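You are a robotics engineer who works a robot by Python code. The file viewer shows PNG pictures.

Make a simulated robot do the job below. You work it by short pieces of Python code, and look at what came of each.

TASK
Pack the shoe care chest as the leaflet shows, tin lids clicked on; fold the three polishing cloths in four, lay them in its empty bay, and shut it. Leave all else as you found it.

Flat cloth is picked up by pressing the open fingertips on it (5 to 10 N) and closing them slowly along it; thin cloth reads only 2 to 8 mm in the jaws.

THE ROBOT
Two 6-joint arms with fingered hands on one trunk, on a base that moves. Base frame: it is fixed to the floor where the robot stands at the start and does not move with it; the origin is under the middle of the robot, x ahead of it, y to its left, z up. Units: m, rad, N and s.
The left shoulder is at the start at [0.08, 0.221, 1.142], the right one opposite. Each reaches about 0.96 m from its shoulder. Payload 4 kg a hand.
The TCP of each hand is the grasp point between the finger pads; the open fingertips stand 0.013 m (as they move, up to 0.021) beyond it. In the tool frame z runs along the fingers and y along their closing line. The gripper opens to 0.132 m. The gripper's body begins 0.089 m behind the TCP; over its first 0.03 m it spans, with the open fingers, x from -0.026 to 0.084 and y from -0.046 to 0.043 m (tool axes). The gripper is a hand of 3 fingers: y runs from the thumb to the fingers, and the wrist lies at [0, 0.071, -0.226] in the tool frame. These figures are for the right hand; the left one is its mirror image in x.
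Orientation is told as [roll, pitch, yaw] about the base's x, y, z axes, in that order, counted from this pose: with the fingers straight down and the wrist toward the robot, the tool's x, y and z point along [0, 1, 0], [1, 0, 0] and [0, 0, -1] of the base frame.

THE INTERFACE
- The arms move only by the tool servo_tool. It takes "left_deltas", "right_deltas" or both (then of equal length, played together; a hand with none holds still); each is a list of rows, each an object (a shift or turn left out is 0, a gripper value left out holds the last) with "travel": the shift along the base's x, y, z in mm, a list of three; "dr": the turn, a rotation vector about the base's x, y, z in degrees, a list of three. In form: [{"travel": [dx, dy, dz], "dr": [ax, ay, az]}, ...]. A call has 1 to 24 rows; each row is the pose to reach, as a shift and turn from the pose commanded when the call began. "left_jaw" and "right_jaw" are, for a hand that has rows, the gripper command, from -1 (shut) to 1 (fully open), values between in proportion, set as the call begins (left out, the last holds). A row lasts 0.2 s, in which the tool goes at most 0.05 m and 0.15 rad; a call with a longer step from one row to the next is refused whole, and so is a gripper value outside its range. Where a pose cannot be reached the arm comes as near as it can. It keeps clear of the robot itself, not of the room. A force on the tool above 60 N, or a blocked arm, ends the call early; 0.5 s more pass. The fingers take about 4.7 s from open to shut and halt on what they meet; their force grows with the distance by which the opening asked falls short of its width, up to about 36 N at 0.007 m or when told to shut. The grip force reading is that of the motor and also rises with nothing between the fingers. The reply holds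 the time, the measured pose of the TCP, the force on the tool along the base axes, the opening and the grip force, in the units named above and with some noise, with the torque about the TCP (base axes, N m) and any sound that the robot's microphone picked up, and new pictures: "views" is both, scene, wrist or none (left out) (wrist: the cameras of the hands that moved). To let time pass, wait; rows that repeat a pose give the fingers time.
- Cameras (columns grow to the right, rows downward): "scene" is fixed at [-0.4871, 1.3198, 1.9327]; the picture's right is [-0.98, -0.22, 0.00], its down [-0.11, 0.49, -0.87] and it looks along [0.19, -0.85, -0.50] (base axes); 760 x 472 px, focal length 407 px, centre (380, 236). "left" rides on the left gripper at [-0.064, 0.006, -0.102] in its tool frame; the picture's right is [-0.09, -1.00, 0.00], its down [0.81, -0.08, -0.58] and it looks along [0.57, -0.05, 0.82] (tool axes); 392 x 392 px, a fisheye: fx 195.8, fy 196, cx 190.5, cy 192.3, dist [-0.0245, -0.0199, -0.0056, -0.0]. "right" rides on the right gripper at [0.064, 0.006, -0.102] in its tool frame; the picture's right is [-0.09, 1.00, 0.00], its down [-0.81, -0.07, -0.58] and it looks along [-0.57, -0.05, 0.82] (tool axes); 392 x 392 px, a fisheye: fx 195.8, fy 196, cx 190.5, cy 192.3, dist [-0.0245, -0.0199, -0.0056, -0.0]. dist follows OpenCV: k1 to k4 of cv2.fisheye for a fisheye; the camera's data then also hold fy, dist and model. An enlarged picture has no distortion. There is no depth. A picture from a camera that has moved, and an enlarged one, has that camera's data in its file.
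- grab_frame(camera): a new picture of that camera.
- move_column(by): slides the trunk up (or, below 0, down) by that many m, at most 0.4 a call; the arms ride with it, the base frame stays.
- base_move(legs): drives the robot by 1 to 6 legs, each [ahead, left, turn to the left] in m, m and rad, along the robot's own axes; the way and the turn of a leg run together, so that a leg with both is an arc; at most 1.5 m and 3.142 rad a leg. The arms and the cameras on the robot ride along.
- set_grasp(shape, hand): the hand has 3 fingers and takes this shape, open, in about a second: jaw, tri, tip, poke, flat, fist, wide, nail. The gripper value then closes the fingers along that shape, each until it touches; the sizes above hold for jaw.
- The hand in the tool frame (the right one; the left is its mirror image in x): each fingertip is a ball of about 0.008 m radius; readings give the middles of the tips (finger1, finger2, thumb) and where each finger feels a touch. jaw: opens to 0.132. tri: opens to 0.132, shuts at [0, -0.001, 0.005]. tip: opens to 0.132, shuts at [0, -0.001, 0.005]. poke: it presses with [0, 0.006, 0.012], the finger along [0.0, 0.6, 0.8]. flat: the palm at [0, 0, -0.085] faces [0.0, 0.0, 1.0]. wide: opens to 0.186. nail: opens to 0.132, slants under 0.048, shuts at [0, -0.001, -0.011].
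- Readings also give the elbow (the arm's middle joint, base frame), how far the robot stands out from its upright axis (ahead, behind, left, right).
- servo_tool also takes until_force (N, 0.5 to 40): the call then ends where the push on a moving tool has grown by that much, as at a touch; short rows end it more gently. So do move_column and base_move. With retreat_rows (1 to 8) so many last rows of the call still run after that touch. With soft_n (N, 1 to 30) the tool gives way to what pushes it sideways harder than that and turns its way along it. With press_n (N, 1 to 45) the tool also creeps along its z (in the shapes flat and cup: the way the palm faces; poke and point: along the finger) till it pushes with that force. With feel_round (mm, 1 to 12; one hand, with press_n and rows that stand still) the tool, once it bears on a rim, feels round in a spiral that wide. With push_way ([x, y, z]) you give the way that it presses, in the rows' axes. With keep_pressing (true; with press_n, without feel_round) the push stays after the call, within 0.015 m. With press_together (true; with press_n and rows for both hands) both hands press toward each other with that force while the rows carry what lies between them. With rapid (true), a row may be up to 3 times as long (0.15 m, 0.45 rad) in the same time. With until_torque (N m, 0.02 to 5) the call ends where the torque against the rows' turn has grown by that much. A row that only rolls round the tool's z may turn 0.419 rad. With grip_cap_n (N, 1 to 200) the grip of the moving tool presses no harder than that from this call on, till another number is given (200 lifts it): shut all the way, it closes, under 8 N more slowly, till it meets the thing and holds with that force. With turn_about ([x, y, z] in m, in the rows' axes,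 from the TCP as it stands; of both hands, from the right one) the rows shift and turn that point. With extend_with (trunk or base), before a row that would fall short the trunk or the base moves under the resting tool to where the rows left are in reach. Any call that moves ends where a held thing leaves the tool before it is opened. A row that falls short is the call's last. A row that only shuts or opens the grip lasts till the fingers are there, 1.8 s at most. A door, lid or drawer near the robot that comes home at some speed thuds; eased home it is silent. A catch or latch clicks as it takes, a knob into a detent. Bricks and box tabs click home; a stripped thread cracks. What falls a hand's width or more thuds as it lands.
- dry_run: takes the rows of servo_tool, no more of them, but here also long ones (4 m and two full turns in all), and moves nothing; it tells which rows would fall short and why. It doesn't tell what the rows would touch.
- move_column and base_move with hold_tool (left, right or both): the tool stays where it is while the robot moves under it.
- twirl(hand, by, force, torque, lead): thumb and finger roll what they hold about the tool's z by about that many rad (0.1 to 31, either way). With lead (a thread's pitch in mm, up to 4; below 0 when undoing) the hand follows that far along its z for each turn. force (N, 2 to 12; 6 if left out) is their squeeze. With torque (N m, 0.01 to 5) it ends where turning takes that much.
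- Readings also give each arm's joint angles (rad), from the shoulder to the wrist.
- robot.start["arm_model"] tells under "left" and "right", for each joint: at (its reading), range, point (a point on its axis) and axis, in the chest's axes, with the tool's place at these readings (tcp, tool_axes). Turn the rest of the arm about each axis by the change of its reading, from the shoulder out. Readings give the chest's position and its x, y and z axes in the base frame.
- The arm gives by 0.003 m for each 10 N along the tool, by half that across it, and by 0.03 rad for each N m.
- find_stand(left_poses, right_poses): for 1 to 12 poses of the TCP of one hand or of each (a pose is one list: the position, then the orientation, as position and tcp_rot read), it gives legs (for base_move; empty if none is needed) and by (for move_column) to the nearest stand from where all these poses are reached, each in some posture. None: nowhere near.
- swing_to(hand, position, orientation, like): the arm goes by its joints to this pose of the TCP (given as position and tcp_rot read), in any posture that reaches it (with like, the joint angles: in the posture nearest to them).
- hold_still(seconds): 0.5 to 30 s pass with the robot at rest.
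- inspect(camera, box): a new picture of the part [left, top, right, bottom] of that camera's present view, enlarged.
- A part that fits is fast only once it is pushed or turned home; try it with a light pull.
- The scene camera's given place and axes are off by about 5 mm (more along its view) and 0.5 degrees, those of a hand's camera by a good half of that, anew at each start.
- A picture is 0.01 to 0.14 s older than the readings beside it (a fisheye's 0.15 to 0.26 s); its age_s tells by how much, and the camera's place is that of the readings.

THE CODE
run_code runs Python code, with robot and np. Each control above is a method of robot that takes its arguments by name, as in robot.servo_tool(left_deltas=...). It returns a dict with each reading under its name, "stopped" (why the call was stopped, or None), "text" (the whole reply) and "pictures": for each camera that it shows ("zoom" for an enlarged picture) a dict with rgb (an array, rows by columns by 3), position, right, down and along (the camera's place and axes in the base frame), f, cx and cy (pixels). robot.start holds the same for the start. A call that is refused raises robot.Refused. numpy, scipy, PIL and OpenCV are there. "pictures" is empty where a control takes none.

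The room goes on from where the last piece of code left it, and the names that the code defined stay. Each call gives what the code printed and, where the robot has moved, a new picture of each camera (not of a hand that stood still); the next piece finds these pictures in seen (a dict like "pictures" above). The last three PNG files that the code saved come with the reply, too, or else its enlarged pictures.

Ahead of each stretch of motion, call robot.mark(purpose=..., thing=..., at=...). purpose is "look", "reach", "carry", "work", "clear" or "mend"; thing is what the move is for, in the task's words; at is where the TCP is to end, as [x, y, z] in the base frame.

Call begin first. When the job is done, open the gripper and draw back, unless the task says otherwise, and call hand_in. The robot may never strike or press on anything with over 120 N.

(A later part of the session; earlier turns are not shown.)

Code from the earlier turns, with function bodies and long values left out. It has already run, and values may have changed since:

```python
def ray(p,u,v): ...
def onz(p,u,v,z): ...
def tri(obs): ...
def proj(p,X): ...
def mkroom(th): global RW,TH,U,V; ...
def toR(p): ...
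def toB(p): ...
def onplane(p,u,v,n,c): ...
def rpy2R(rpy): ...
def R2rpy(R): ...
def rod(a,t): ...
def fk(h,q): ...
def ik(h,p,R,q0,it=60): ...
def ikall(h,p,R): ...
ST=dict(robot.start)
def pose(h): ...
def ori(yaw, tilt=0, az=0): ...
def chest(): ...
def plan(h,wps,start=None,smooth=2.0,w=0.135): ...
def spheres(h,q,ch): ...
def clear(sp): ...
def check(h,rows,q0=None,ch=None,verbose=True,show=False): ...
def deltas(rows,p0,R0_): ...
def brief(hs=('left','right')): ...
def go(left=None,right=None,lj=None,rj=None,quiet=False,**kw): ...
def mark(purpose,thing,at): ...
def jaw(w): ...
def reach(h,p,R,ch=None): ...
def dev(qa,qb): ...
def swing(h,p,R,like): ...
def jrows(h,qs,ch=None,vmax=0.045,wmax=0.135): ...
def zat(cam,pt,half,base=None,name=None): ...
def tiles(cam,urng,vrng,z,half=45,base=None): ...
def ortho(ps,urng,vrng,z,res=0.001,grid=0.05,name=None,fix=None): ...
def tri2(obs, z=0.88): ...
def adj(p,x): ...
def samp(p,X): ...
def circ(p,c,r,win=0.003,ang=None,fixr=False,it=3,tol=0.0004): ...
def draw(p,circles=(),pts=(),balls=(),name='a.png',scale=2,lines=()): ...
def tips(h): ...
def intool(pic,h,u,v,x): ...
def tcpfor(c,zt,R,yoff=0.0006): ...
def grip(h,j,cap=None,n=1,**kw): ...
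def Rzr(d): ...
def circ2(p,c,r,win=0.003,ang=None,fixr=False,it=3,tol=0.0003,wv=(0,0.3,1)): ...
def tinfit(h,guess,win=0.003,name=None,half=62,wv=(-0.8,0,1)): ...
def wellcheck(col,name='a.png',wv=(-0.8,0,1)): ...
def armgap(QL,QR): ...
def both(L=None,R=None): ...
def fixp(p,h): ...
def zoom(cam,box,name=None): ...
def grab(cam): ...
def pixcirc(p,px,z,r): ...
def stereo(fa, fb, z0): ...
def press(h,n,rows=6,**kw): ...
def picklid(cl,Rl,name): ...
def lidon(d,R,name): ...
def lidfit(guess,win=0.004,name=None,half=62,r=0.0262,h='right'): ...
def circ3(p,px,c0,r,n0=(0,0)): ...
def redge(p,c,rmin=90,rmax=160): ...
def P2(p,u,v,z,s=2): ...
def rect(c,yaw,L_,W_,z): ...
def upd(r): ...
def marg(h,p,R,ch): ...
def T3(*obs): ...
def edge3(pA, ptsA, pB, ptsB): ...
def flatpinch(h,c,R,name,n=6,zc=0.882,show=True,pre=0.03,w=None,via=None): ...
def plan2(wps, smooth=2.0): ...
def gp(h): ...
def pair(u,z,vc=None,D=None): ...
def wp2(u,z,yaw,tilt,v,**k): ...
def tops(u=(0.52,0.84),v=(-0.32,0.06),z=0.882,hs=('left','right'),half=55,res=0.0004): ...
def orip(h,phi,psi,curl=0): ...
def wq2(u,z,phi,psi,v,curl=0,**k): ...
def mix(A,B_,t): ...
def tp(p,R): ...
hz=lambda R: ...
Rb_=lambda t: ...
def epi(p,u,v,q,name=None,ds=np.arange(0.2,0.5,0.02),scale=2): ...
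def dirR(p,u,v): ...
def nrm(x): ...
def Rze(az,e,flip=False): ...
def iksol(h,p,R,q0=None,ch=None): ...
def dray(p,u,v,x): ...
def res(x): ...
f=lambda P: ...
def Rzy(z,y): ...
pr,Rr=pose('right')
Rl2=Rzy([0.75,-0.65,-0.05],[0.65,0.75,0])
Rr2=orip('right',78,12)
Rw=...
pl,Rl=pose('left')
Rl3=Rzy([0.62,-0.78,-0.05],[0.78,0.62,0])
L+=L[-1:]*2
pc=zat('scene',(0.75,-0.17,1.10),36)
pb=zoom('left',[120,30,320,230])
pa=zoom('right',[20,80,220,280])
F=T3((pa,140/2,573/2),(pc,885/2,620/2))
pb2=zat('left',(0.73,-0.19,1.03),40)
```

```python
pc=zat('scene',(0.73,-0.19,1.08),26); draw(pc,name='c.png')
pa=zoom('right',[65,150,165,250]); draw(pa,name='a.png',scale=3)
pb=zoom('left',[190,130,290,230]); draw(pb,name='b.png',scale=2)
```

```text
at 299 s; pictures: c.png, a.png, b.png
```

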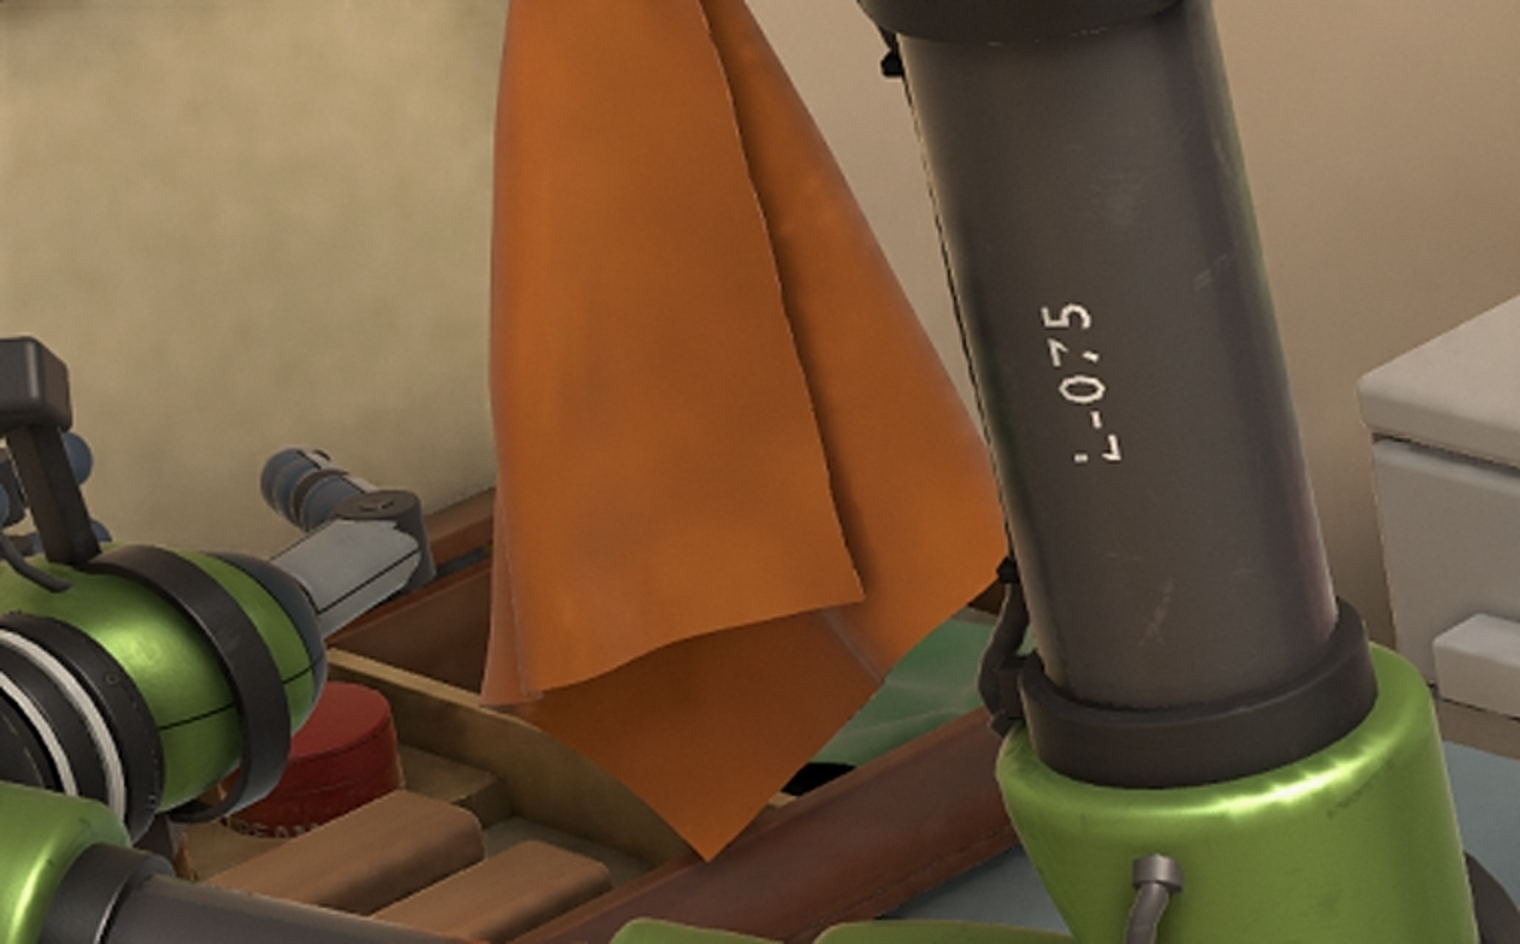

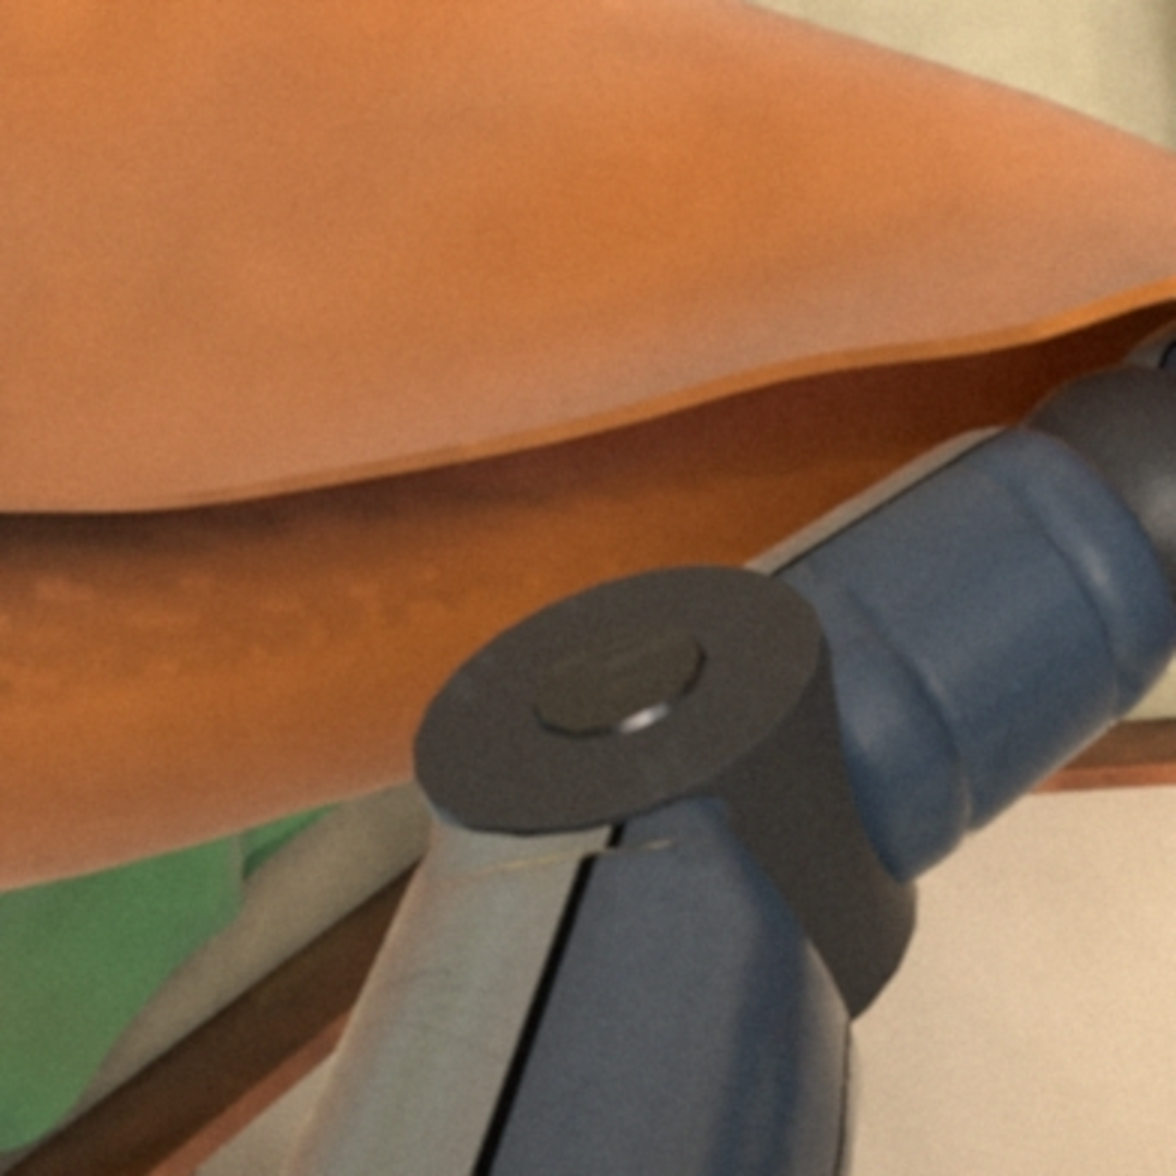

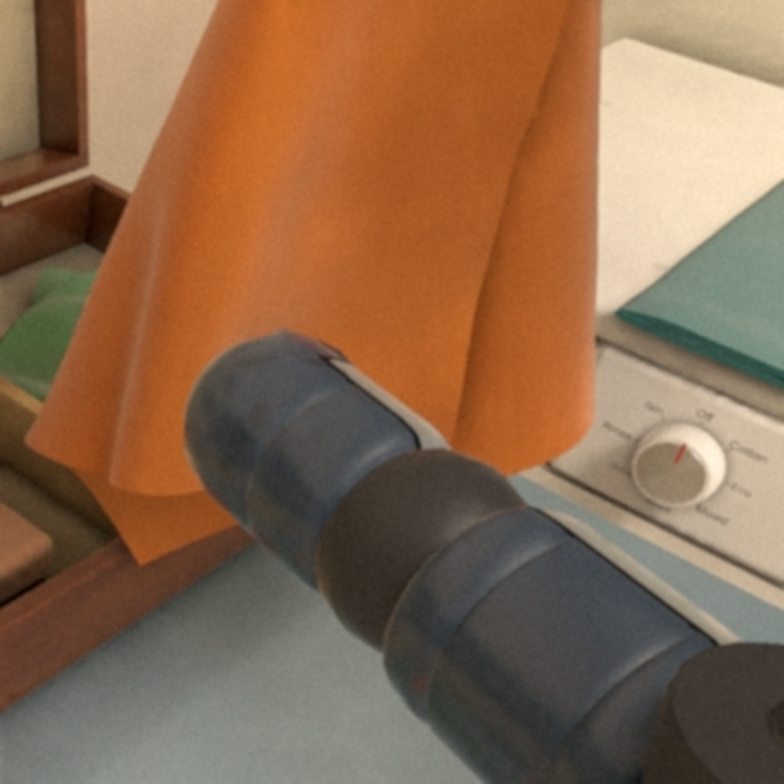

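```python
pa=zat('right',(0.73,-0.19,1.04),40); draw(pa,name='a.png',scale=3)
```

```text
at 299 s; pictures: a.png
```

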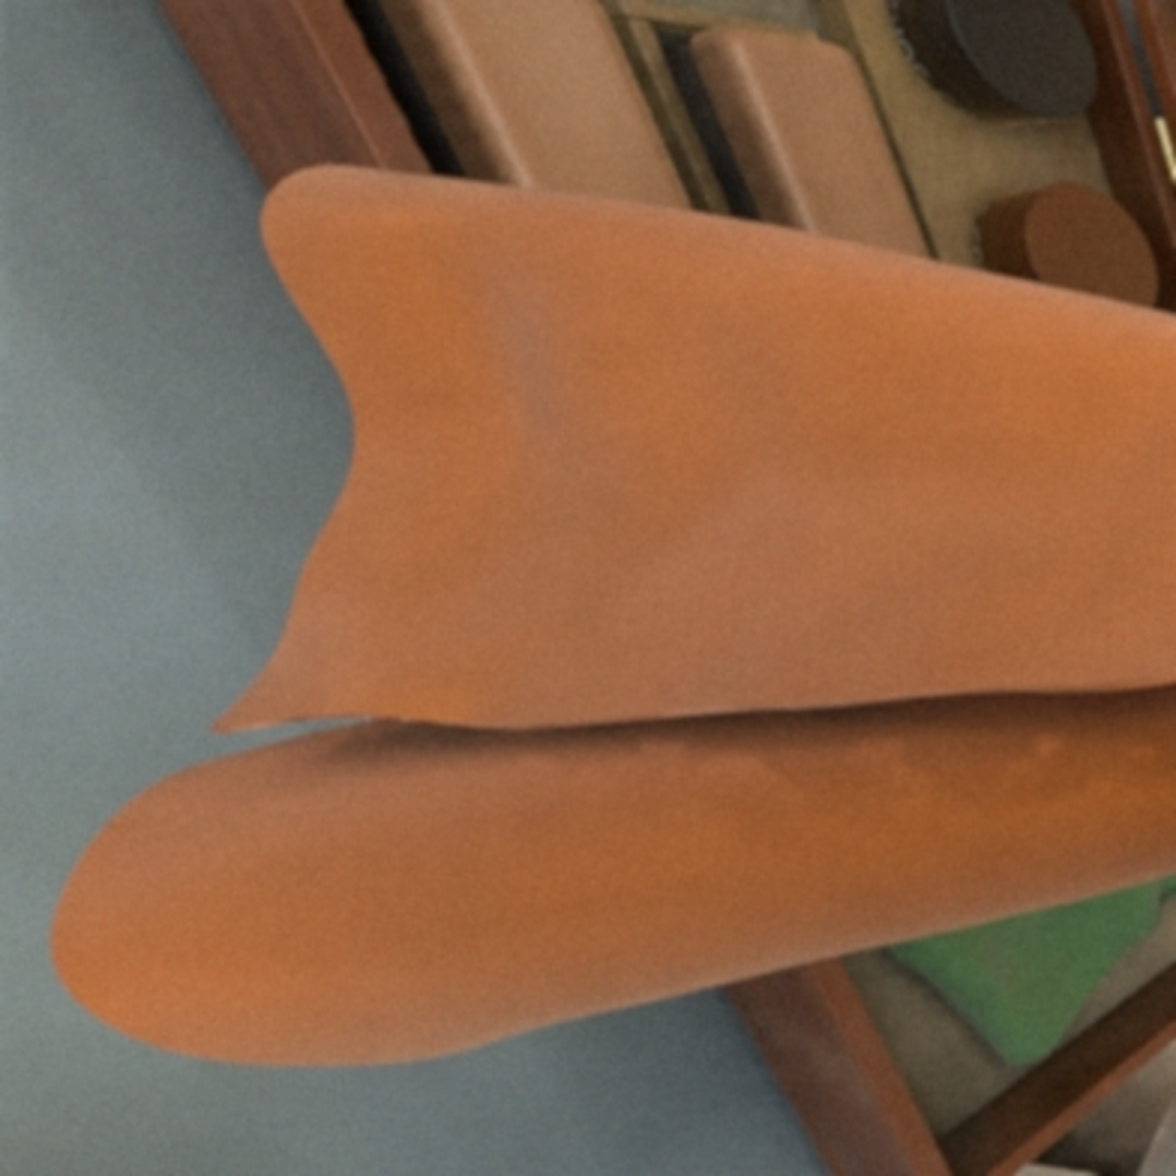

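```python
F=T3((pa,213/3,730/3),(pc,863/2,598/2));print('F',F)
print('bottom edge',edge3(pa,np.array([(250,690),(285,630),(305,565),(350,475),(345,385),(275,255),(265,200)])/3,pc,np.array([(863,598),(810,610),(730,625),(660,647),(600,672),(545,690),(525,695)])/2).round(4))
print('edge A',edge3(pc,np.array([(850,555),(835,505),(820,440),(795,340),(770,240),(740,120)])/2,pb,np.array([(455,440),(468,350),(485,270),(510,180),(545,80),(570,5)])/2).round(4))
print('right cone',edge3(pa,np.array([(330,728),(250,748),(170,780),(95,845),(52,930)])/3,pc,np.array([(710,860),(800,765),(880,680),(940,622),(1000,575),(1010,550)])/2).round(4))
print('right cone L',edge3(pb,np.array([(510,474),(550,462),(580,445),(596,420)])/2,pa,np.array([(400,720),(330,728),(250,748),(170,780),(95,845),(52,930),(80,1000),(170,1050)])/3).round(4))
print('K',T3((pb,27/2,440/2),(pc,481/2,703/2)),'E',T3((pb,138/2,563/2),(pc,710/2,860/2)))
def RzeL(az,e):
    a=np.radians(az);e=np.radians(e);z=np.array([np.cos(a)*np.cos(e),np.sin(a)*np.cos(e),np.sin(e)]);y=np.array([-np.sin(a),np.cos(a),0])
    return np.stack([np.cross(y,z),y,z],1)
fm=lambda t:[float(x) if not isinstance(x,(str,np.ndarray)) else x for x in t]
for v in (-0.18,-0.10):
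  for az in (45,30,15):
    for e,z in ((15,1.05),(30,1.10)):
        print(v,az,e,z,fm(iksol('left',(0.73,v,z),RzeL(az,e),q0=[-0.6,0,0,1.5,-1.5,-1.2,0])))
```

```text
F (array([ 0.7156, -0.2043,  1.0384]), [0.0001, 0.0001])
bottom edge [[ 0.7214 -0.2003  1.037   0.0001]
 [ 0.7282 -0.1933  1.036   0.0001]
 [ 0.7341 -0.1846  1.0361  0.0001]
 [ 0.7446 -0.1729  1.0344  0.    ]
 [ 0.7502 -0.1596  1.0337  0.    ]
 [ 0.7513 -0.1403  1.0345  0.0001]
 [ 0.7536 -0.1327  1.0346  0.0001]]
edge A [[ 0.7161 -0.2033  1.0521  0.0001]
 [ 0.7193 -0.2043  1.0664  0.0001]
 [ 0.7226 -0.2064  1.0847  0.0001]
 [ 0.7249 -0.2064  1.1145  0.0001]
 [ 0.7243 -0.204   1.1452  0.0001]
 [ 0.7291 -0.2077  1.1655  0.0119]]
right cone [[ 0.7393 -0.2162  0.9949  0.    ]
 [ 0.7273 -0.2139  1.0051  0.    ]
 [ 0.7162 -0.2134  1.0144  0.0002]
 [ 0.7038 -0.217   1.0263  0.    ]
 [ 0.6942 -0.2243  1.0353  0.0001]]
right cone L [[ 0.7012 -0.2171  1.0325  0.0001]
 [ 0.6942 -0.223   1.0378  0.0001]
 [ 0.6909 -0.2329  1.0407  0.    ]
 [ 0.6889 -0.2285  1.0521  0.    ]]
K (array([ 0.8226, -0.1571,  1.0027]), [0.0013, 0.0013]) E (array([ 0.8078, -0.2119,  0.9308]), [0.0011, 0.0011])
-0.18 45 15 1.05 [0.1644, 0.0, 'wrist-table', 0.033, array([-1.06,  0.33,  0.  ,  0.79, -1.96, -1.28,  3.  ])]
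-0.18 45 30 1.1 [0.1354, 0.0, 'wrist-table', 0.032, array([-1.  ,  0.3 ,  0.  ,  0.82, -2.18, -1.3 ,  3.  ])]
-0.18 30 15 1.05 [0.1787, 0.0, 'wrist-table', 0.034, array([-1.04,  0.13,  0.  ,  1.07, -2.09, -1.01,  3.  ])]
-0.18 30 30 1.1 [0.1796, 0.0, 'wrist-table', 0.03, array([-0.98,  0.14,  0.  ,  1.03, -2.36, -1.06,  3.  ])]
-0.18 15 15 1.05 [0.2509, 0.0, 'wrist-table', 0.028, array([-0.99,  0.  ,  0.  ,  1.19, -2.35, -0.78,  3.  ])]
-0.18 15 30 1.1 [0.2749, 0.0, 'wrist-table', 0.02, array([-0.92,  0.06,  0.  ,  1.08, -2.65, -0.92,  3.  ])]
-0.1 45 15 1.05 [0.1468, 0.0, 'wrist-table', 0.034, array([-0.95,  0.09,  0.  ,  1.12, -1.98, -1.15,  3.  ])]
-0.1 45 30 1.1 [0.1346, 0.0, 'wrist-table', 0.032, array([-0.89,  0.08,  0.  ,  1.12, -2.23, -1.17,  3.  ])]
-0.1 30 15 1.05 [0.1931, 0.0, 'wrist-table', 0.033, array([-0.92, -0.06,  0.  ,  1.28, -2.16, -0.9 ,  3.  ])]
-0.1 30 30 1.1 [0.2077, 0.0, 'wrist-table', 0.028, array([-0.84, -0.03,  0.  ,  1.22, -2.45, -0.97,  3.  ])]
-0.1 15 15 1.05 [0.3048, 0.0, 'wrist-table', 0.021, array([-0.85, -0.14,  0.  ,  1.29, -2.53, -0.73,  3.  ])]
-0.1 15 30 1.1 [0.0, 0.97, 'wrist-table', 0.049, array([-0.69, -0.18,  0.  ,  1.41,  0.25,  0.75,  0.96])]
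at 299 s; pictures: none, as the robot has not moved
```

```python
for v in (-0.19,-0.10):
  for az in (45,30,15,0):
    for e,z in ((15,1.06),(30,1.11)):
        print(v,az,e,z,fm(iksol('left',(0.73,v,z),RzeL(az,e),q0=[-0.6,-0.1,0,1.4,0.9,1.0,0.3])))
pr,Rr=pose('right')
for p in [(0.75,-0.205,1.325),(0.75,-0.12,1.325),(0.77,-0.12,1.325)]:
    for turn in (0,-20,-35):
        print(p,turn,fm(iksol('right',p,Rzr(turn)@Rr)))
```

```text
-0.19 45 15 1.06 [0.0, 0.76, 'wrist-table', 0.048, array([-1.06,  0.29,  0.  ,  0.9 ,  1.21,  1.25,  0.31])]
-0.19 45 30 1.11 [0.0, 0.74, 'wrist-table', 0.046, array([-1.01,  0.28,  0.  ,  0.9 ,  0.98,  1.27,  0.24])]
-0.19 30 15 1.06 [0.0, 0.83, 'wrist-table', 0.05, array([-1.03,  0.1 ,  0.  ,  1.16,  1.09,  0.98,  0.37])]
-0.19 30 30 1.11 [0.0, 0.89, 'wrist-table', 0.048, array([-0.98,  0.11,  0.  ,  1.14,  0.81,  1.01,  0.37])]
-0.19 15 15 1.06 [0.0, 0.91, 'wrist-table', 0.053, array([-0.96, -0.05,  0.  ,  1.33,  0.83,  0.7 ,  0.59])]
-0.19 15 30 1.11 [0.0, 0.97, 'wrist-table', 0.054, array([-0.89, -0.02,  0.  ,  1.29,  0.51,  0.79,  0.68])]
-0.19 0 15 1.06 [0.0, 1.0, 'wrist-table', 0.065, array([-0.81, -0.15,  0.  ,  1.43,  0.2 ,  0.5 ,  1.2 ])]
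-0.19 0 30 1.11 [0.0, 1.04, 'wrist-table', 0.065, array([-0.76, -0.11,  0.  ,  1.38, -0.01,  0.69,  1.23])]
-0.1 45 15 1.06 [0.0, 0.89, 'wrist-table', 0.048, array([-0.94,  0.05,  0.  ,  1.22,  1.18,  1.12,  0.28])]
-0.1 45 30 1.11 [0.0, 0.88, 'wrist-table', 0.046, array([-0.88,  0.04,  0.  ,  1.21,  0.93,  1.13,  0.25])]
-0.1 30 15 1.06 [0.0, 0.98, 'wrist-table', 0.051, array([-0.89, -0.11,  0.  ,  1.39,  1.  ,  0.84,  0.43])]
-0.1 30 30 1.11 [0.0, 1.05, 'wrist-table', 0.05, array([-0.82, -0.09,  0.  ,  1.36,  0.7 ,  0.89,  0.49])]
-0.1 15 15 1.06 [0.0, 0.92, 'wrist-table', 0.058, array([-0.76, -0.23,  0.  ,  1.5 ,  0.57,  0.58,  0.84])]
-0.1 15 30 1.11 [0.0, 0.96, 'wrist-table', 0.059, array([-0.69, -0.19,  0.  ,  1.46,  0.26,  0.72,  0.95])]
-0.1 0 15 1.06 [0.0, 0.85, 'wrist-table', 0.066, array([-0.55, -0.3 ,  0.  ,  1.56, -0.32,  0.53,  1.71])]
-0.1 0 30 1.11 [0.0, 0.91, 'wrist-table', 0.057, array([-0.5 , -0.25,  0.  ,  1.5 , -0.36,  0.75,  1.59])]
(0.75, -0.205, 1.325) 0 [0.0095, 0.0, 'upper-table', 0.239, array([-0.37,  0.12,  0.  ,  2.57, -0.07, -2.01,  0.13])]
(0.75, -0.205, 1.325) -20 [0.029, 0.0, 'upper-table', 0.24, array([-0.61,  0.18,  0.  ,  2.5 , -0.47, -2.01,  0.41])]
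(0.75, -0.205, 1.325) -35 [0.0507, 0.0, 'upper-table', 0.242, array([-0.72,  0.26,  0.  ,  2.38, -0.7 , -2.01,  0.61])]
(0.75, -0.12, 1.325) 0 [0.0048, 0.0, 'upper-table', 0.24, array([-0.64,  0.2 ,  0.  ,  2.47, -0.25, -2.01,  0.26])]
(0.75, -0.12, 1.325) -20 [0.0261, 0.0, 'upper-table', 0.246, array([-0.81,  0.28,  0.  ,  2.34, -0.59, -2.01,  0.54])]
(0.75, -0.12, 1.325) -35 [0.0492, 0.0, 'upper-table', 0.255, array([-0.88,  0.37,  0.  ,  2.18, -0.77, -2.01,  0.74])]
(0.77, -0.12, 1.325) 0 [0.0, 0.01, 'upper-table', 0.238, array([-0.6 ,  0.23,  0.  ,  2.42, -0.22, -2.  ,  0.25])]
(0.77, -0.12, 1.325) -20 [0.0157, 0.0, 'upper-table', 0.246, array([-0.77,  0.31,  0.  ,  2.29, -0.56, -2.01,  0.53])]
(0.77, -0.12, 1.325) -35 [0.0378, 0.0, 'upper-table', 0.255, array([-0.84,  0.4 ,  0.  ,  2.14, -0.73, -2.01,  0.74])]
at 299 s; pictures: none, as the robot has not moved
```

```python
for p in [(0.751,-0.205,1.275),(0.76,-0.17,1.275),(0.76,-0.12,1.28)]:
    for turn in (-20,-30,-40):
      for dphi in (0,6):
        R=Rzr(turn)@rod([0,1,0],np.radians(-dphi))@Rr
        Fp=np.array(p)+Rzr(turn)@(np.array([0.733,-0.186,1.058])-pr)
        print(p,turn,dphi,fm(iksol('right',p,R))[:2],iksol('right',p,R)[4],'| L',Fp.round(3),fm(iksol('left',Fp,RzeL(turn-5,22),q0=[0,-0.2,0,1.6,2.2,-0.9,-0.6])))
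```

```text
(0.751, -0.205, 1.275) -20 0 [0.0, 0.09] [-0.61  0.04  0.    2.45 -0.43 -1.91  0.5 ] | L [ 0.741 -0.181  1.058] [0.0, 0.61, 'wrist-table', 0.024, array([-0.43, -0.11,  0.  ,  1.3 ,  2.25, -0.99, -0.97])]
(0.751, -0.205, 1.275) -20 6 [0.0, 0.12] [-0.64 -0.02  0.    2.44 -0.51 -1.77  0.52] | L [ 0.741 -0.181  1.058] [0.0, 0.61, 'wrist-table', 0.024, array([-0.43, -0.11,  0.  ,  1.3 ,  2.25, -0.99, -0.97])]
(0.751, -0.205, 1.275) -30 0 [0.0, 0.03] [-0.68  0.11  0.    2.37 -0.58 -1.97  0.65] | L [ 0.745 -0.179  1.058] [0.0, 0.79, 'wrist-table', 0.021, array([-0.31, -0.05,  0.  ,  1.24,  2.07, -1.22, -0.8 ])]
(0.751, -0.205, 1.275) -30 6 [0.0, 0.15] [-0.72  0.05  0.    2.36 -0.66 -1.85  0.67] | L [ 0.745 -0.179  1.058] [0.0, 0.79, 'wrist-table', 0.021, array([-0.31, -0.05,  0.  ,  1.24,  2.07, -1.22, -0.8 ])]
(0.751, -0.205, 1.275) -40 0 [0.0114, 0.0] [-0.73  0.18  0.    2.28 -0.69 -2.01  0.79] | L [ 0.75  -0.179  1.058] [0.0, 0.57, 'wrist-table', 0.02, array([-0.22,  0.03,  0.  ,  1.15,  1.94, -1.44, -0.71])]
(0.751, -0.205, 1.275) -40 6 [0.0, 0.07] [-0.77  0.13  0.    2.26 -0.78 -1.94  0.81] | L [ 0.75  -0.179  1.058] [0.0, 0.57, 'wrist-table', 0.02, array([-0.22,  0.03,  0.  ,  1.15,  1.94, -1.44, -0.71])]
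(0.76, -0.17, 1.275) -20 0 [0.0, 0.09] [-0.68  0.11  0.    2.37 -0.47 -1.92  0.55] | L [ 0.75  -0.146  1.058] [0.0, 0.69, 'wrist-table', 0.023, array([-0.3 , -0.12,  0.  ,  1.31,  2.17, -1.08, -0.89])]
(0.76, -0.17, 1.275) -20 6 [0.0, 0.21] [-0.71  0.05  0.    2.36 -0.55 -1.79  0.57] | L [ 0.75  -0.146  1.058] [0.0, 0.69, 'wrist-table', 0.023, array([-0.3 , -0.12,  0.  ,  1.31,  2.17, -1.08, -0.89])]
(0.76, -0.17, 1.275) -30 0 [0.0, 0.03] [-0.75  0.17  0.    2.28 -0.61 -1.98  0.7 ] | L [ 0.754 -0.144  1.058] [0.0, 0.7, 'wrist-table', 0.021, array([-0.19, -0.05,  0.  ,  1.25,  2.01, -1.31, -0.75])]
(0.76, -0.17, 1.275) -30 6 [0.0, 0.14] [-0.78  0.12  0.    2.27 -0.69 -1.87  0.72] | L [ 0.754 -0.144  1.058] [0.0, 0.7, 'wrist-table', 0.021, array([-0.19, -0.05,  0.  ,  1.25,  2.01, -1.31, -0.75])]
(0.76, -0.17, 1.275) -40 0 [0.011, 0.0] [-0.79  0.24  0.    2.18 -0.71 -2.01  0.84] | L [ 0.759 -0.144  1.058] [0.0, 0.48, 'wrist-table', 0.02, array([-0.12,  0.04,  0.  ,  1.14,  1.9 , -1.53, -0.67])]
(0.76, -0.17, 1.275) -40 6 [0.0, 0.06] [-0.82  0.2   0.    2.16 -0.8  -1.95  0.85] | L [ 0.759 -0.144  1.058] [0.0, 0.48, 'wrist-table', 0.02, array([-0.12,  0.04,  0.  ,  1.14,  1.9 , -1.53, -0.67])]
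(0.76, -0.12, 1.28) -20 0 [0.0, 0.07] [-0.79  0.19  0.    2.27 -0.54 -1.94  0.62] | L [ 0.75  -0.096  1.063] [0.0, 0.8, 'wrist-table', 0.026, array([-0.14, -0.16,  0.  ,  1.37,  2.06, -1.21, -0.79])]
(0.76, -0.12, 1.28) -20 6 [0.0, 0.19] [-0.82  0.14  0.    2.26 -0.62 -1.82  0.63] | L [ 0.75  -0.096  1.063] [0.0, 0.8, 'wrist-table', 0.026, array([-0.14, -0.16,  0.  ,  1.37,  2.06, -1.21, -0.79])]
(0.76, -0.12, 1.28) -30 0 [0.0, 0.01] [-0.84  0.26  0.    2.18 -0.65 -2.    0.77] | L [ 0.754 -0.094  1.063] [0.0, 0.57, 'wrist-table', 0.025, array([-0.04, -0.08,  0.  ,  1.29,  1.94, -1.44, -0.68])]
(0.76, -0.12, 1.28) -30 6 [0.0, 0.11] [-0.87  0.21  0.    2.16 -0.74 -1.9   0.78] | L [ 0.754 -0.094  1.063] [0.0, 0.57, 'wrist-table', 0.025, array([-0.04, -0.08,  0.  ,  1.29,  1.94, -1.44, -0.68])]
(0.76, -0.12, 1.28) -40 0 [0.0174, 0.0] [-0.87  0.33  0.    2.07 -0.74 -2.01  0.91] | L [ 0.759 -0.094  1.063] [0.0, 0.36, 'wrist-table', 0.024, array([ 0.03,  0.03,  0.  ,  1.17,  1.85, -1.65, -0.62])]
(0.76, -0.12, 1.28) -40 6 [0.0, 0.04] [-0.9   0.29  0.    2.04 -0.83 -1.97  0.91] | L [ 0.759 -0.094  1.063] [0.0, 0.36, 'wrist-table', 0.024, array([ 0.03,  0.03,  0.  ,  1.17,  1.85, -1.65, -0.62])]
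at 299 s; pictures: none, as the robot has not moved
```

```python
turn=-28;prn=np.array([0.755,-0.18,1.287]);Rrn=Rzr(turn)@rod([0,1,0],np.radians(-4))@Rr
Fp=prn+Rzr(turn)@(np.array([0.733,-0.186,1.058])-pr);Rg=RzeL(turn-7,22)
pre=Fp-0.075*RzeL(turn+3,0)[:,2]
L=plan('left',[(pre+[-0.01,0.04,0.02],mix(pose('left')[1],Rg,0.8),0.035),(pre,Rg,0.02)]);Rw=plan('right',[(prn,Rrn,0.01,6)],smooth=3)
L+=L[-1:]
both(L,Rw);print(Fp,pre)
assert check('right',Rw,verbose=False)[1]<1e-3 and check('left',L,verbose=False)[1]<1e-3
mark('reach','orange polishing cloth',Fp)
r=go(L,Rw)
```

```text
left rows 10 ikerr 0.0000 margin 0.03 (5, 0) dq 0.17 qend [-0.17 -0.27  0.    1.48  1.99 -1.32 -0.72] [('wrist-table', 0.032, 8), ('hand-table', 0.077, 9), ('fore-table', 0.083, 9)]
right rows 9 ikerr 0.0000 margin 0.03 (3, 0) dq 0.10 qend [-0.74  0.12  0.    2.34 -0.64 -1.92  0.64] [('upper-table', 0.246, 8), ('fore-table', 0.288, 7), ('hand-shelf', 0.324, 8)]
arm gap 0.159 ('fing', 'hand', 3)
[ 0.7482 -0.1544  1.0702] [ 0.6803 -0.1227  1.0702]
["left joints allow a turn about the tool's z of: [1.571, -1.222]", "right joints allow a turn about the tool's z of: [1.92, -0.349]"]
left p [ 0.6797 -0.1227  1.0706] z [ 0.76  -0.53   0.376] yaw 55.1 F [ 0.6  2.7 -2.6] w 0.037 g 0.0 q [-0.17 -0.28  0.    1.49  1.99 -1.32 -0.72]
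right p [ 0.7549 -0.1797  1.2872] z [ 0.953 -0.272 -0.131] yaw -28.1 F [-3.9  0.6 -0.8] w 0.0 g 29.3 q [-0.75  0.12  0.    2.34 -0.65 -1.93  0.64]
at 301 s; pictures: scene, right, left
```

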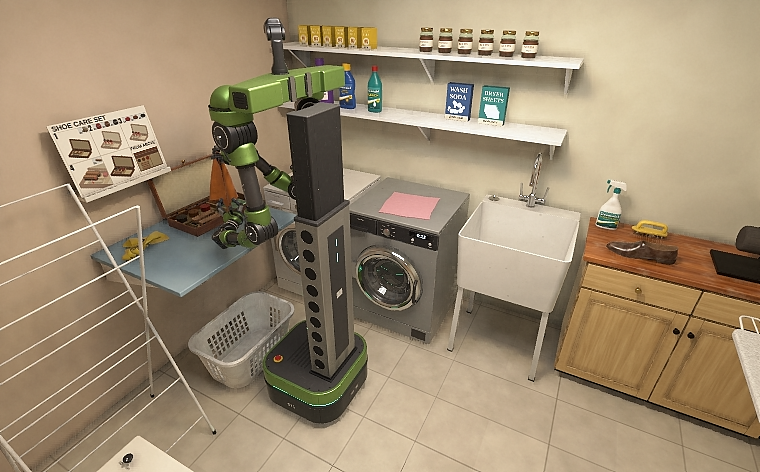

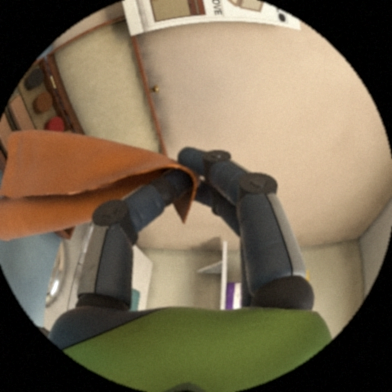

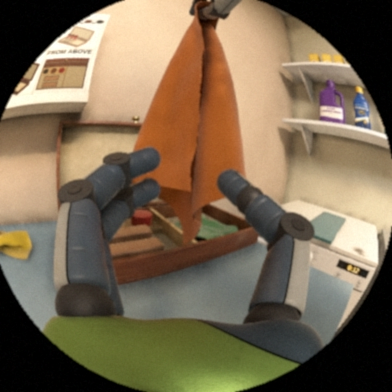

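```python
pc=zat('scene',Fp,20); draw(pc,name='c.png')
pa=zat('right',Fp,36); draw(pa,name='a.png',scale=2)
pb=zoom('left',[130,100,250,220]); draw(pb,name='b.png',scale=3)
```

```text
at 302 s; pictures: c.png, a.png, b.png
```

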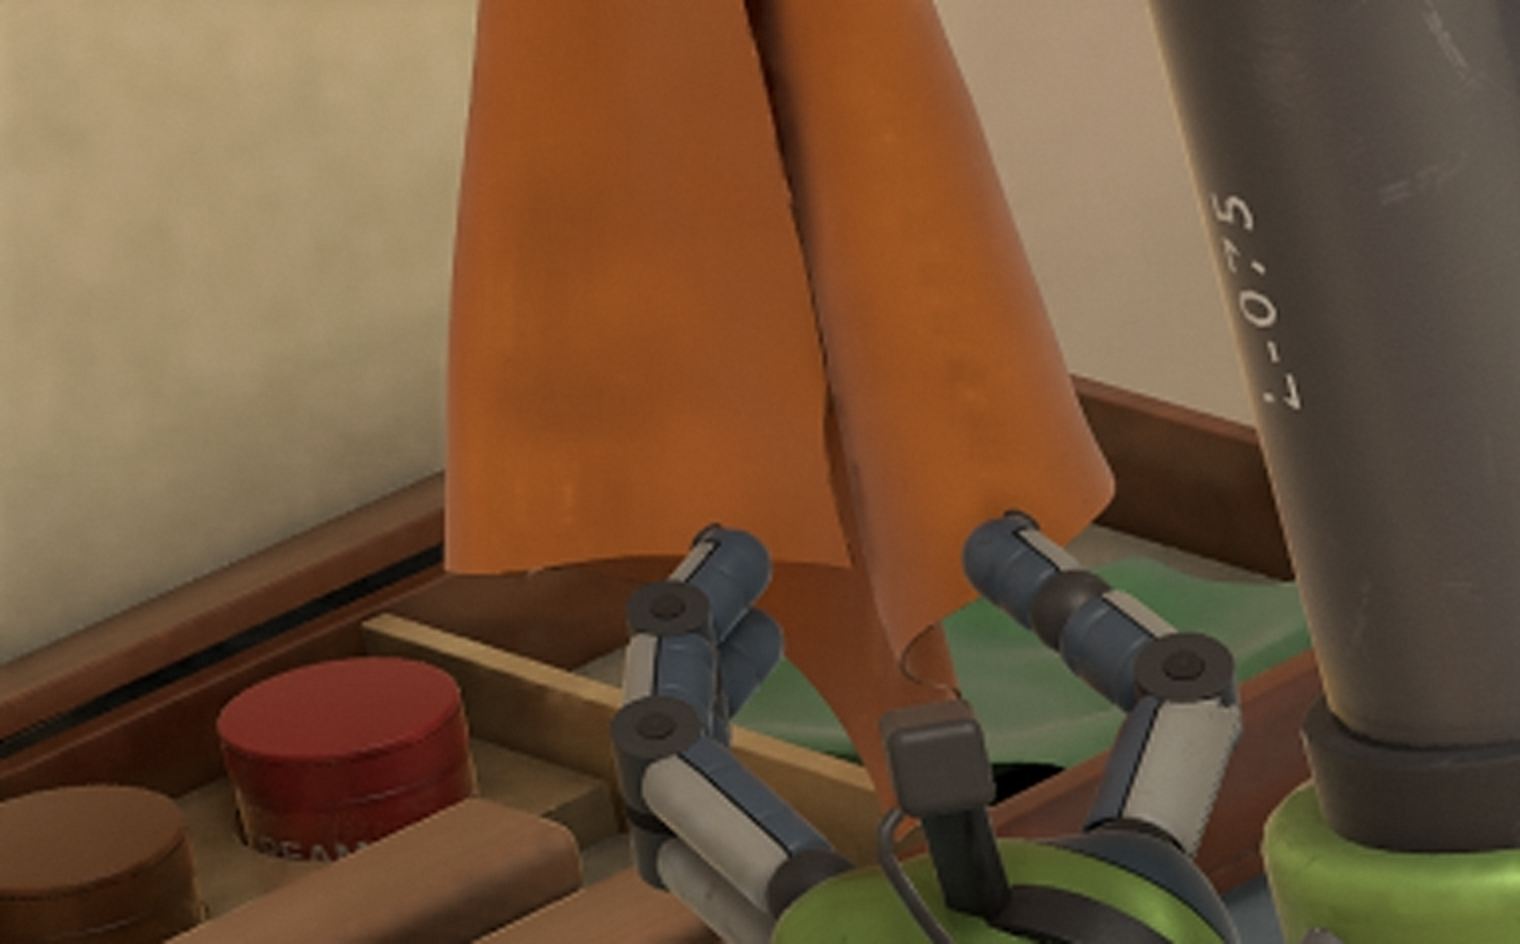

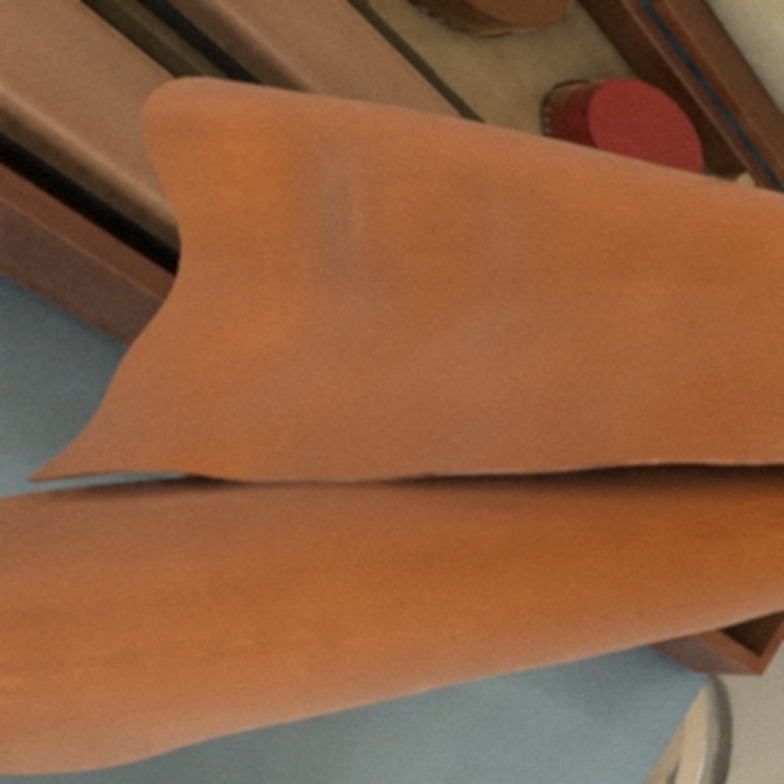

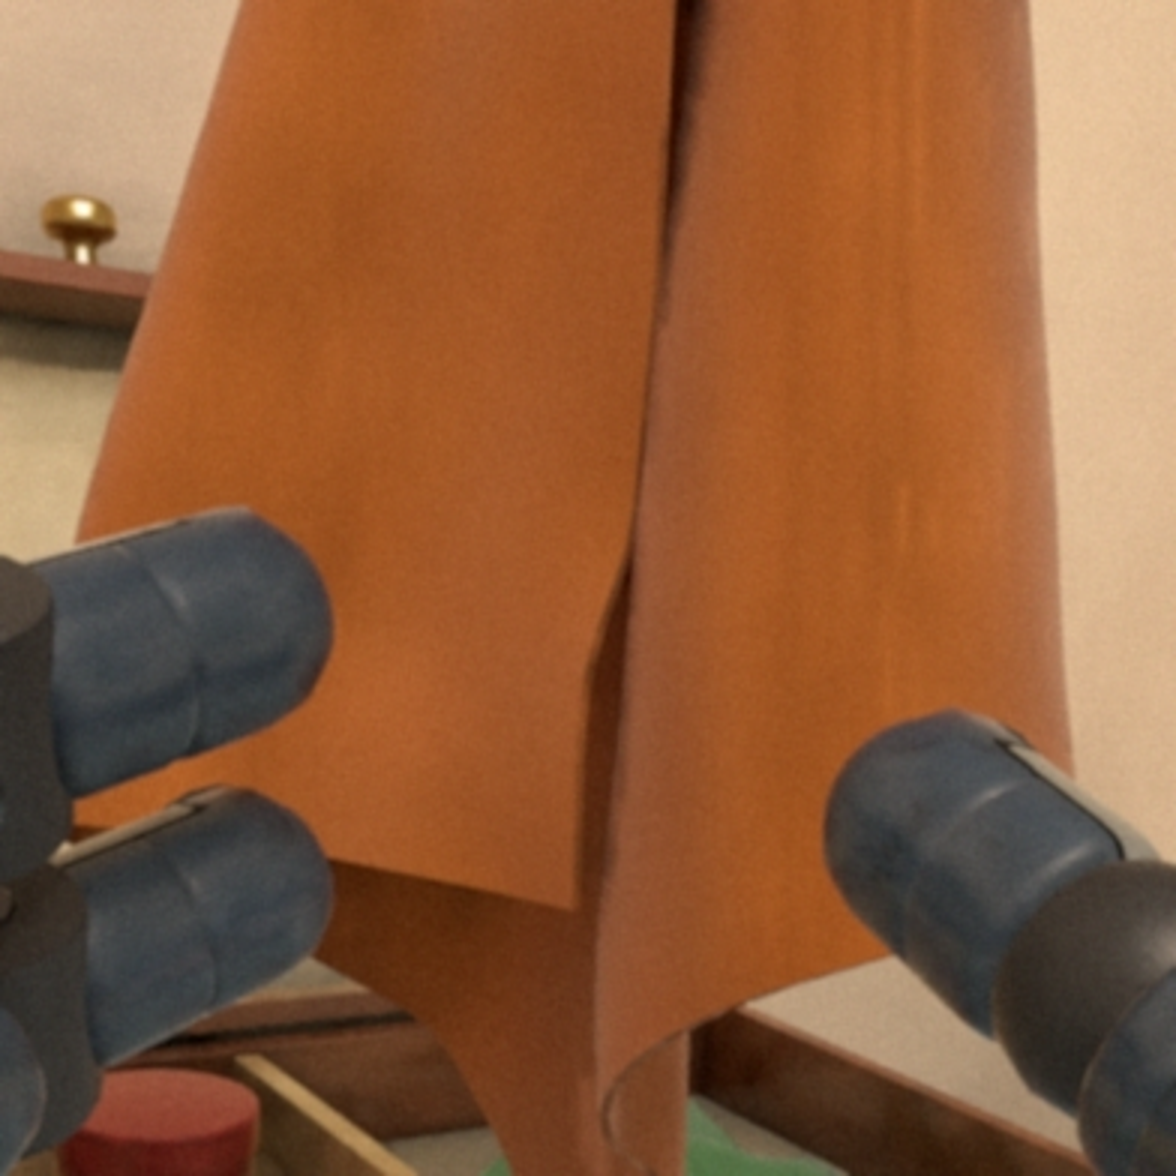

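```python
F=T3((pa,28/2,479/2),(pc,850/2,566/2),(pb,575/3,908/3));print('F',F)
print('edge A',edge3(pb,np.array([(580,820),(584,700),(605,610),(630,540),(642,430),(660,250)])/3,pa,np.array([(28,479),(90,474),(170,473),(240,480),(320,481),(450,474),(600,467)])/2).round(4))
print('bottom',edge3(pc,np.array([(820,565),(775,562),(680,556),(600,558),(520,570),(450,572)])/2,pa,np.array([(28,479),(70,445),(100,405),(125,355),(170,295),(183,250),(165,185),(143,130),(150,95),(185,77)])/2).round(4))
print('cone sil',edge3(pb,np.array([(597,1000),(603,920),(615,800),(625,680),(633,580)])/3,pa,np.array([(-60,510),(0,499),(60,490),(140,484),(220,481),(300,481)])/2).round(4))
print('cone rim',edge3(pb,np.array([(603,1100),(640,1053),(700,1022),(790,988),(880,960)])/3,pc,np.array([(902,660),(915,640),(945,620),(980,600),(1070,540),(1110,505)])/2).round(4))
print(tips('left'))
```

```text
F (array([ 0.7328, -0.1598,  1.0498]), [0.0011, 0.0008, 0.0018])
edge A [[ 0.7419 -0.1684  1.0582  0.    ]
 [ 0.7387 -0.1652  1.0727  0.    ]
 [ 0.7388 -0.1671  1.0827  0.    ]
 [ 0.7425 -0.1728  1.0905  0.    ]
 [ 0.7447 -0.1748  1.1028  0.    ]
 [ 0.7477 -0.1776  1.1229  0.    ]]
bottom [[ 0.7417 -0.159   1.0476  0.    ]
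 [ 0.7519 -0.1561  1.0473  0.0001]
 [ 0.7727 -0.1492  1.047   0.    ]
 [ 0.7868 -0.1403  1.0471  0.0001]
 [ 0.7972 -0.128   1.0471  0.0001]
 [ 0.8111 -0.1213  1.0464  0.    ]]
cone sil [[ 0.7458 -0.1764  1.0344  0.    ]
 [ 0.7459 -0.1763  1.0447  0.    ]
 [ 0.746  -0.1766  1.0596  0.    ]
 [ 0.7453 -0.176   1.0742  0.    ]
 [ 0.7418 -0.1725  1.086   0.0005]]
cone rim [[ 0.7145 -0.1534  1.0349  0.    ]
 [ 0.7012 -0.1465  1.0449  0.    ]
 [ 0.6935 -0.1467  1.0501  0.    ]
 [ 0.6861 -0.1498  1.0549  0.    ]
 [ 0.6844 -0.1589  1.057   0.    ]]
[array([ 0.6946, -0.1008,  1.0841]), array([ 0.7027, -0.1075,  1.062 ]), array([ 0.6674, -0.1478,  1.0721])]
at 302 s; pictures: none, as the robot has not moved
```

```python
print(ST['trunk travel left (down, up)'])
mark('reach','orange polishing cloth',(0.765,-0.14,1.135))
z0=pose('right')[0][2]
r=upd(robot.move_column(by=0.07));print(r['stopped']);brief(['left','right'])
dz=pose('right')[0][2]-z0;print(dz,chest()[0])
pl,Rl=pose('left');th=Rl.T@(tips('left')[2]-pl);print(th)
def TW(t,az,e,v):
    R=RzeL(az,e);return (np.array(t)+[0,0,dz]-R@th,R,v)
L=plan('left',[TW((0.70,-0.152,1.028),-30,34,0.03),TW((0.728,-0.158,1.028),-28,36,0.02),TW((0.760,-0.168,1.032),-24,36,0.018)],smooth=1.5);L+=L[-1:]
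both(L,None)
```

```text
[-0.764, 0.076]
None
left p [ 0.6802 -0.1234  1.14  ] z [ 0.76  -0.531  0.375] yaw 55.1 F [-0.   2.7 -2.9] w 0.037 g 0.1 q [-0.17 -0.27  0.    1.49  1.99 -1.32 -0.72]
right p [ 0.7556 -0.1802  1.356 ] z [ 0.953 -0.274 -0.133] yaw -27.9 F [-3.6  0.8 -1.4] w 0.0 g 29.9 q [-0.75  0.12  0.    2.34 -0.65 -1.92  0.64]
0.0688000000000002 [ 0.2304 -0.1246  1.5812]
[ 0.0002 -0.0276  0.0045]
left rows 8 ikerr 0.0000 margin 0.50 (5, 3) dq 0.25 qend [-0.3   0.18  0.    0.67  2.34 -1.46 -1.36] [('wrist-table', 0.017, 4), ('hand-table', 0.065, 4), ('fore-table', 0.073, 4)]
arm gap 0.147 ('upper', 'wrist', 6)
at 304 s; pictures: scene, right, left
```

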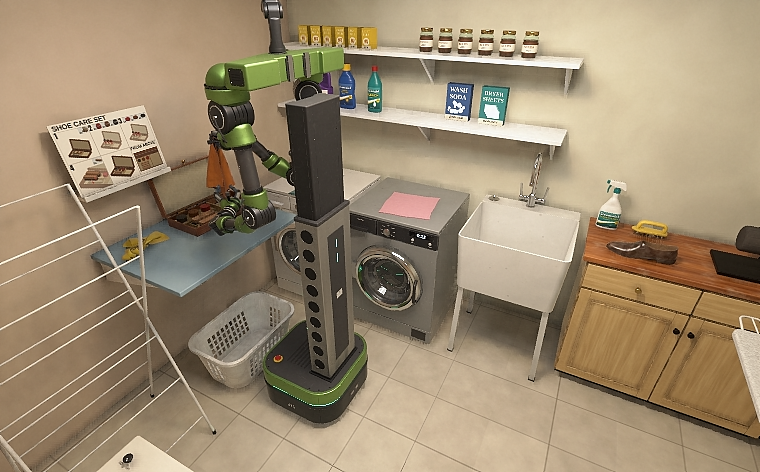

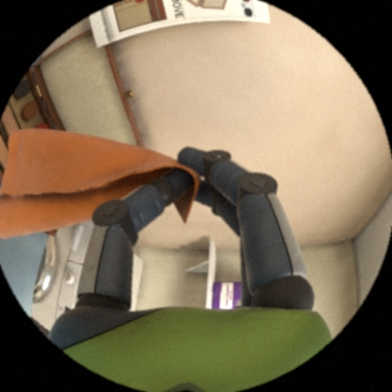

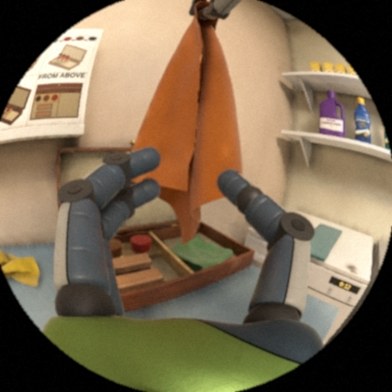

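```python
L=plan('left',[TW((0.70,-0.152,1.028),-30,31,0.03),TW((0.728,-0.158,1.029),-28,33,0.02),TW((0.760,-0.168,1.032),-24,33,0.018)],smooth=1.5);L+=L[-1:]
both(L,None)
r=go(L,None)
pb=zoom('left',[130,100,270,240]); draw(pb,name='b.png',scale=2)
pc=zat('scene',(0.75,-0.16,1.12),16); draw(pc,name='c.png')
pa=zat('right',(0.75,-0.16,1.12),36); draw(pa,name='a.png',scale=2,balls=tips('left'))
```

```text
left rows 8 ikerr 0.0000 margin 0.54 (4, 6) dq 0.21 qend [-0.29  0.12  0.    0.8   2.32 -1.38 -1.27] [('wrist-table', 0.026, 3), ('hand-table', 0.073, 3), ('fore-table', 0.081, 3)]
arm gap 0.159 ('upper', 'wrist', 6)
["left joints allow a turn about the tool's z of: [1.222, -0.349]"]
left p [ 0.7676 -0.1411  1.0988] z [ 0.764 -0.342  0.547] yaw 65.8 F [-0.1  2.4 -3.1] w 0.037 g 0.1 q [-0.29  0.11  0.    0.82  2.32 -1.38 -1.27]
at 308 s; pictures: scene, left, b.png, c.png, a.png
```

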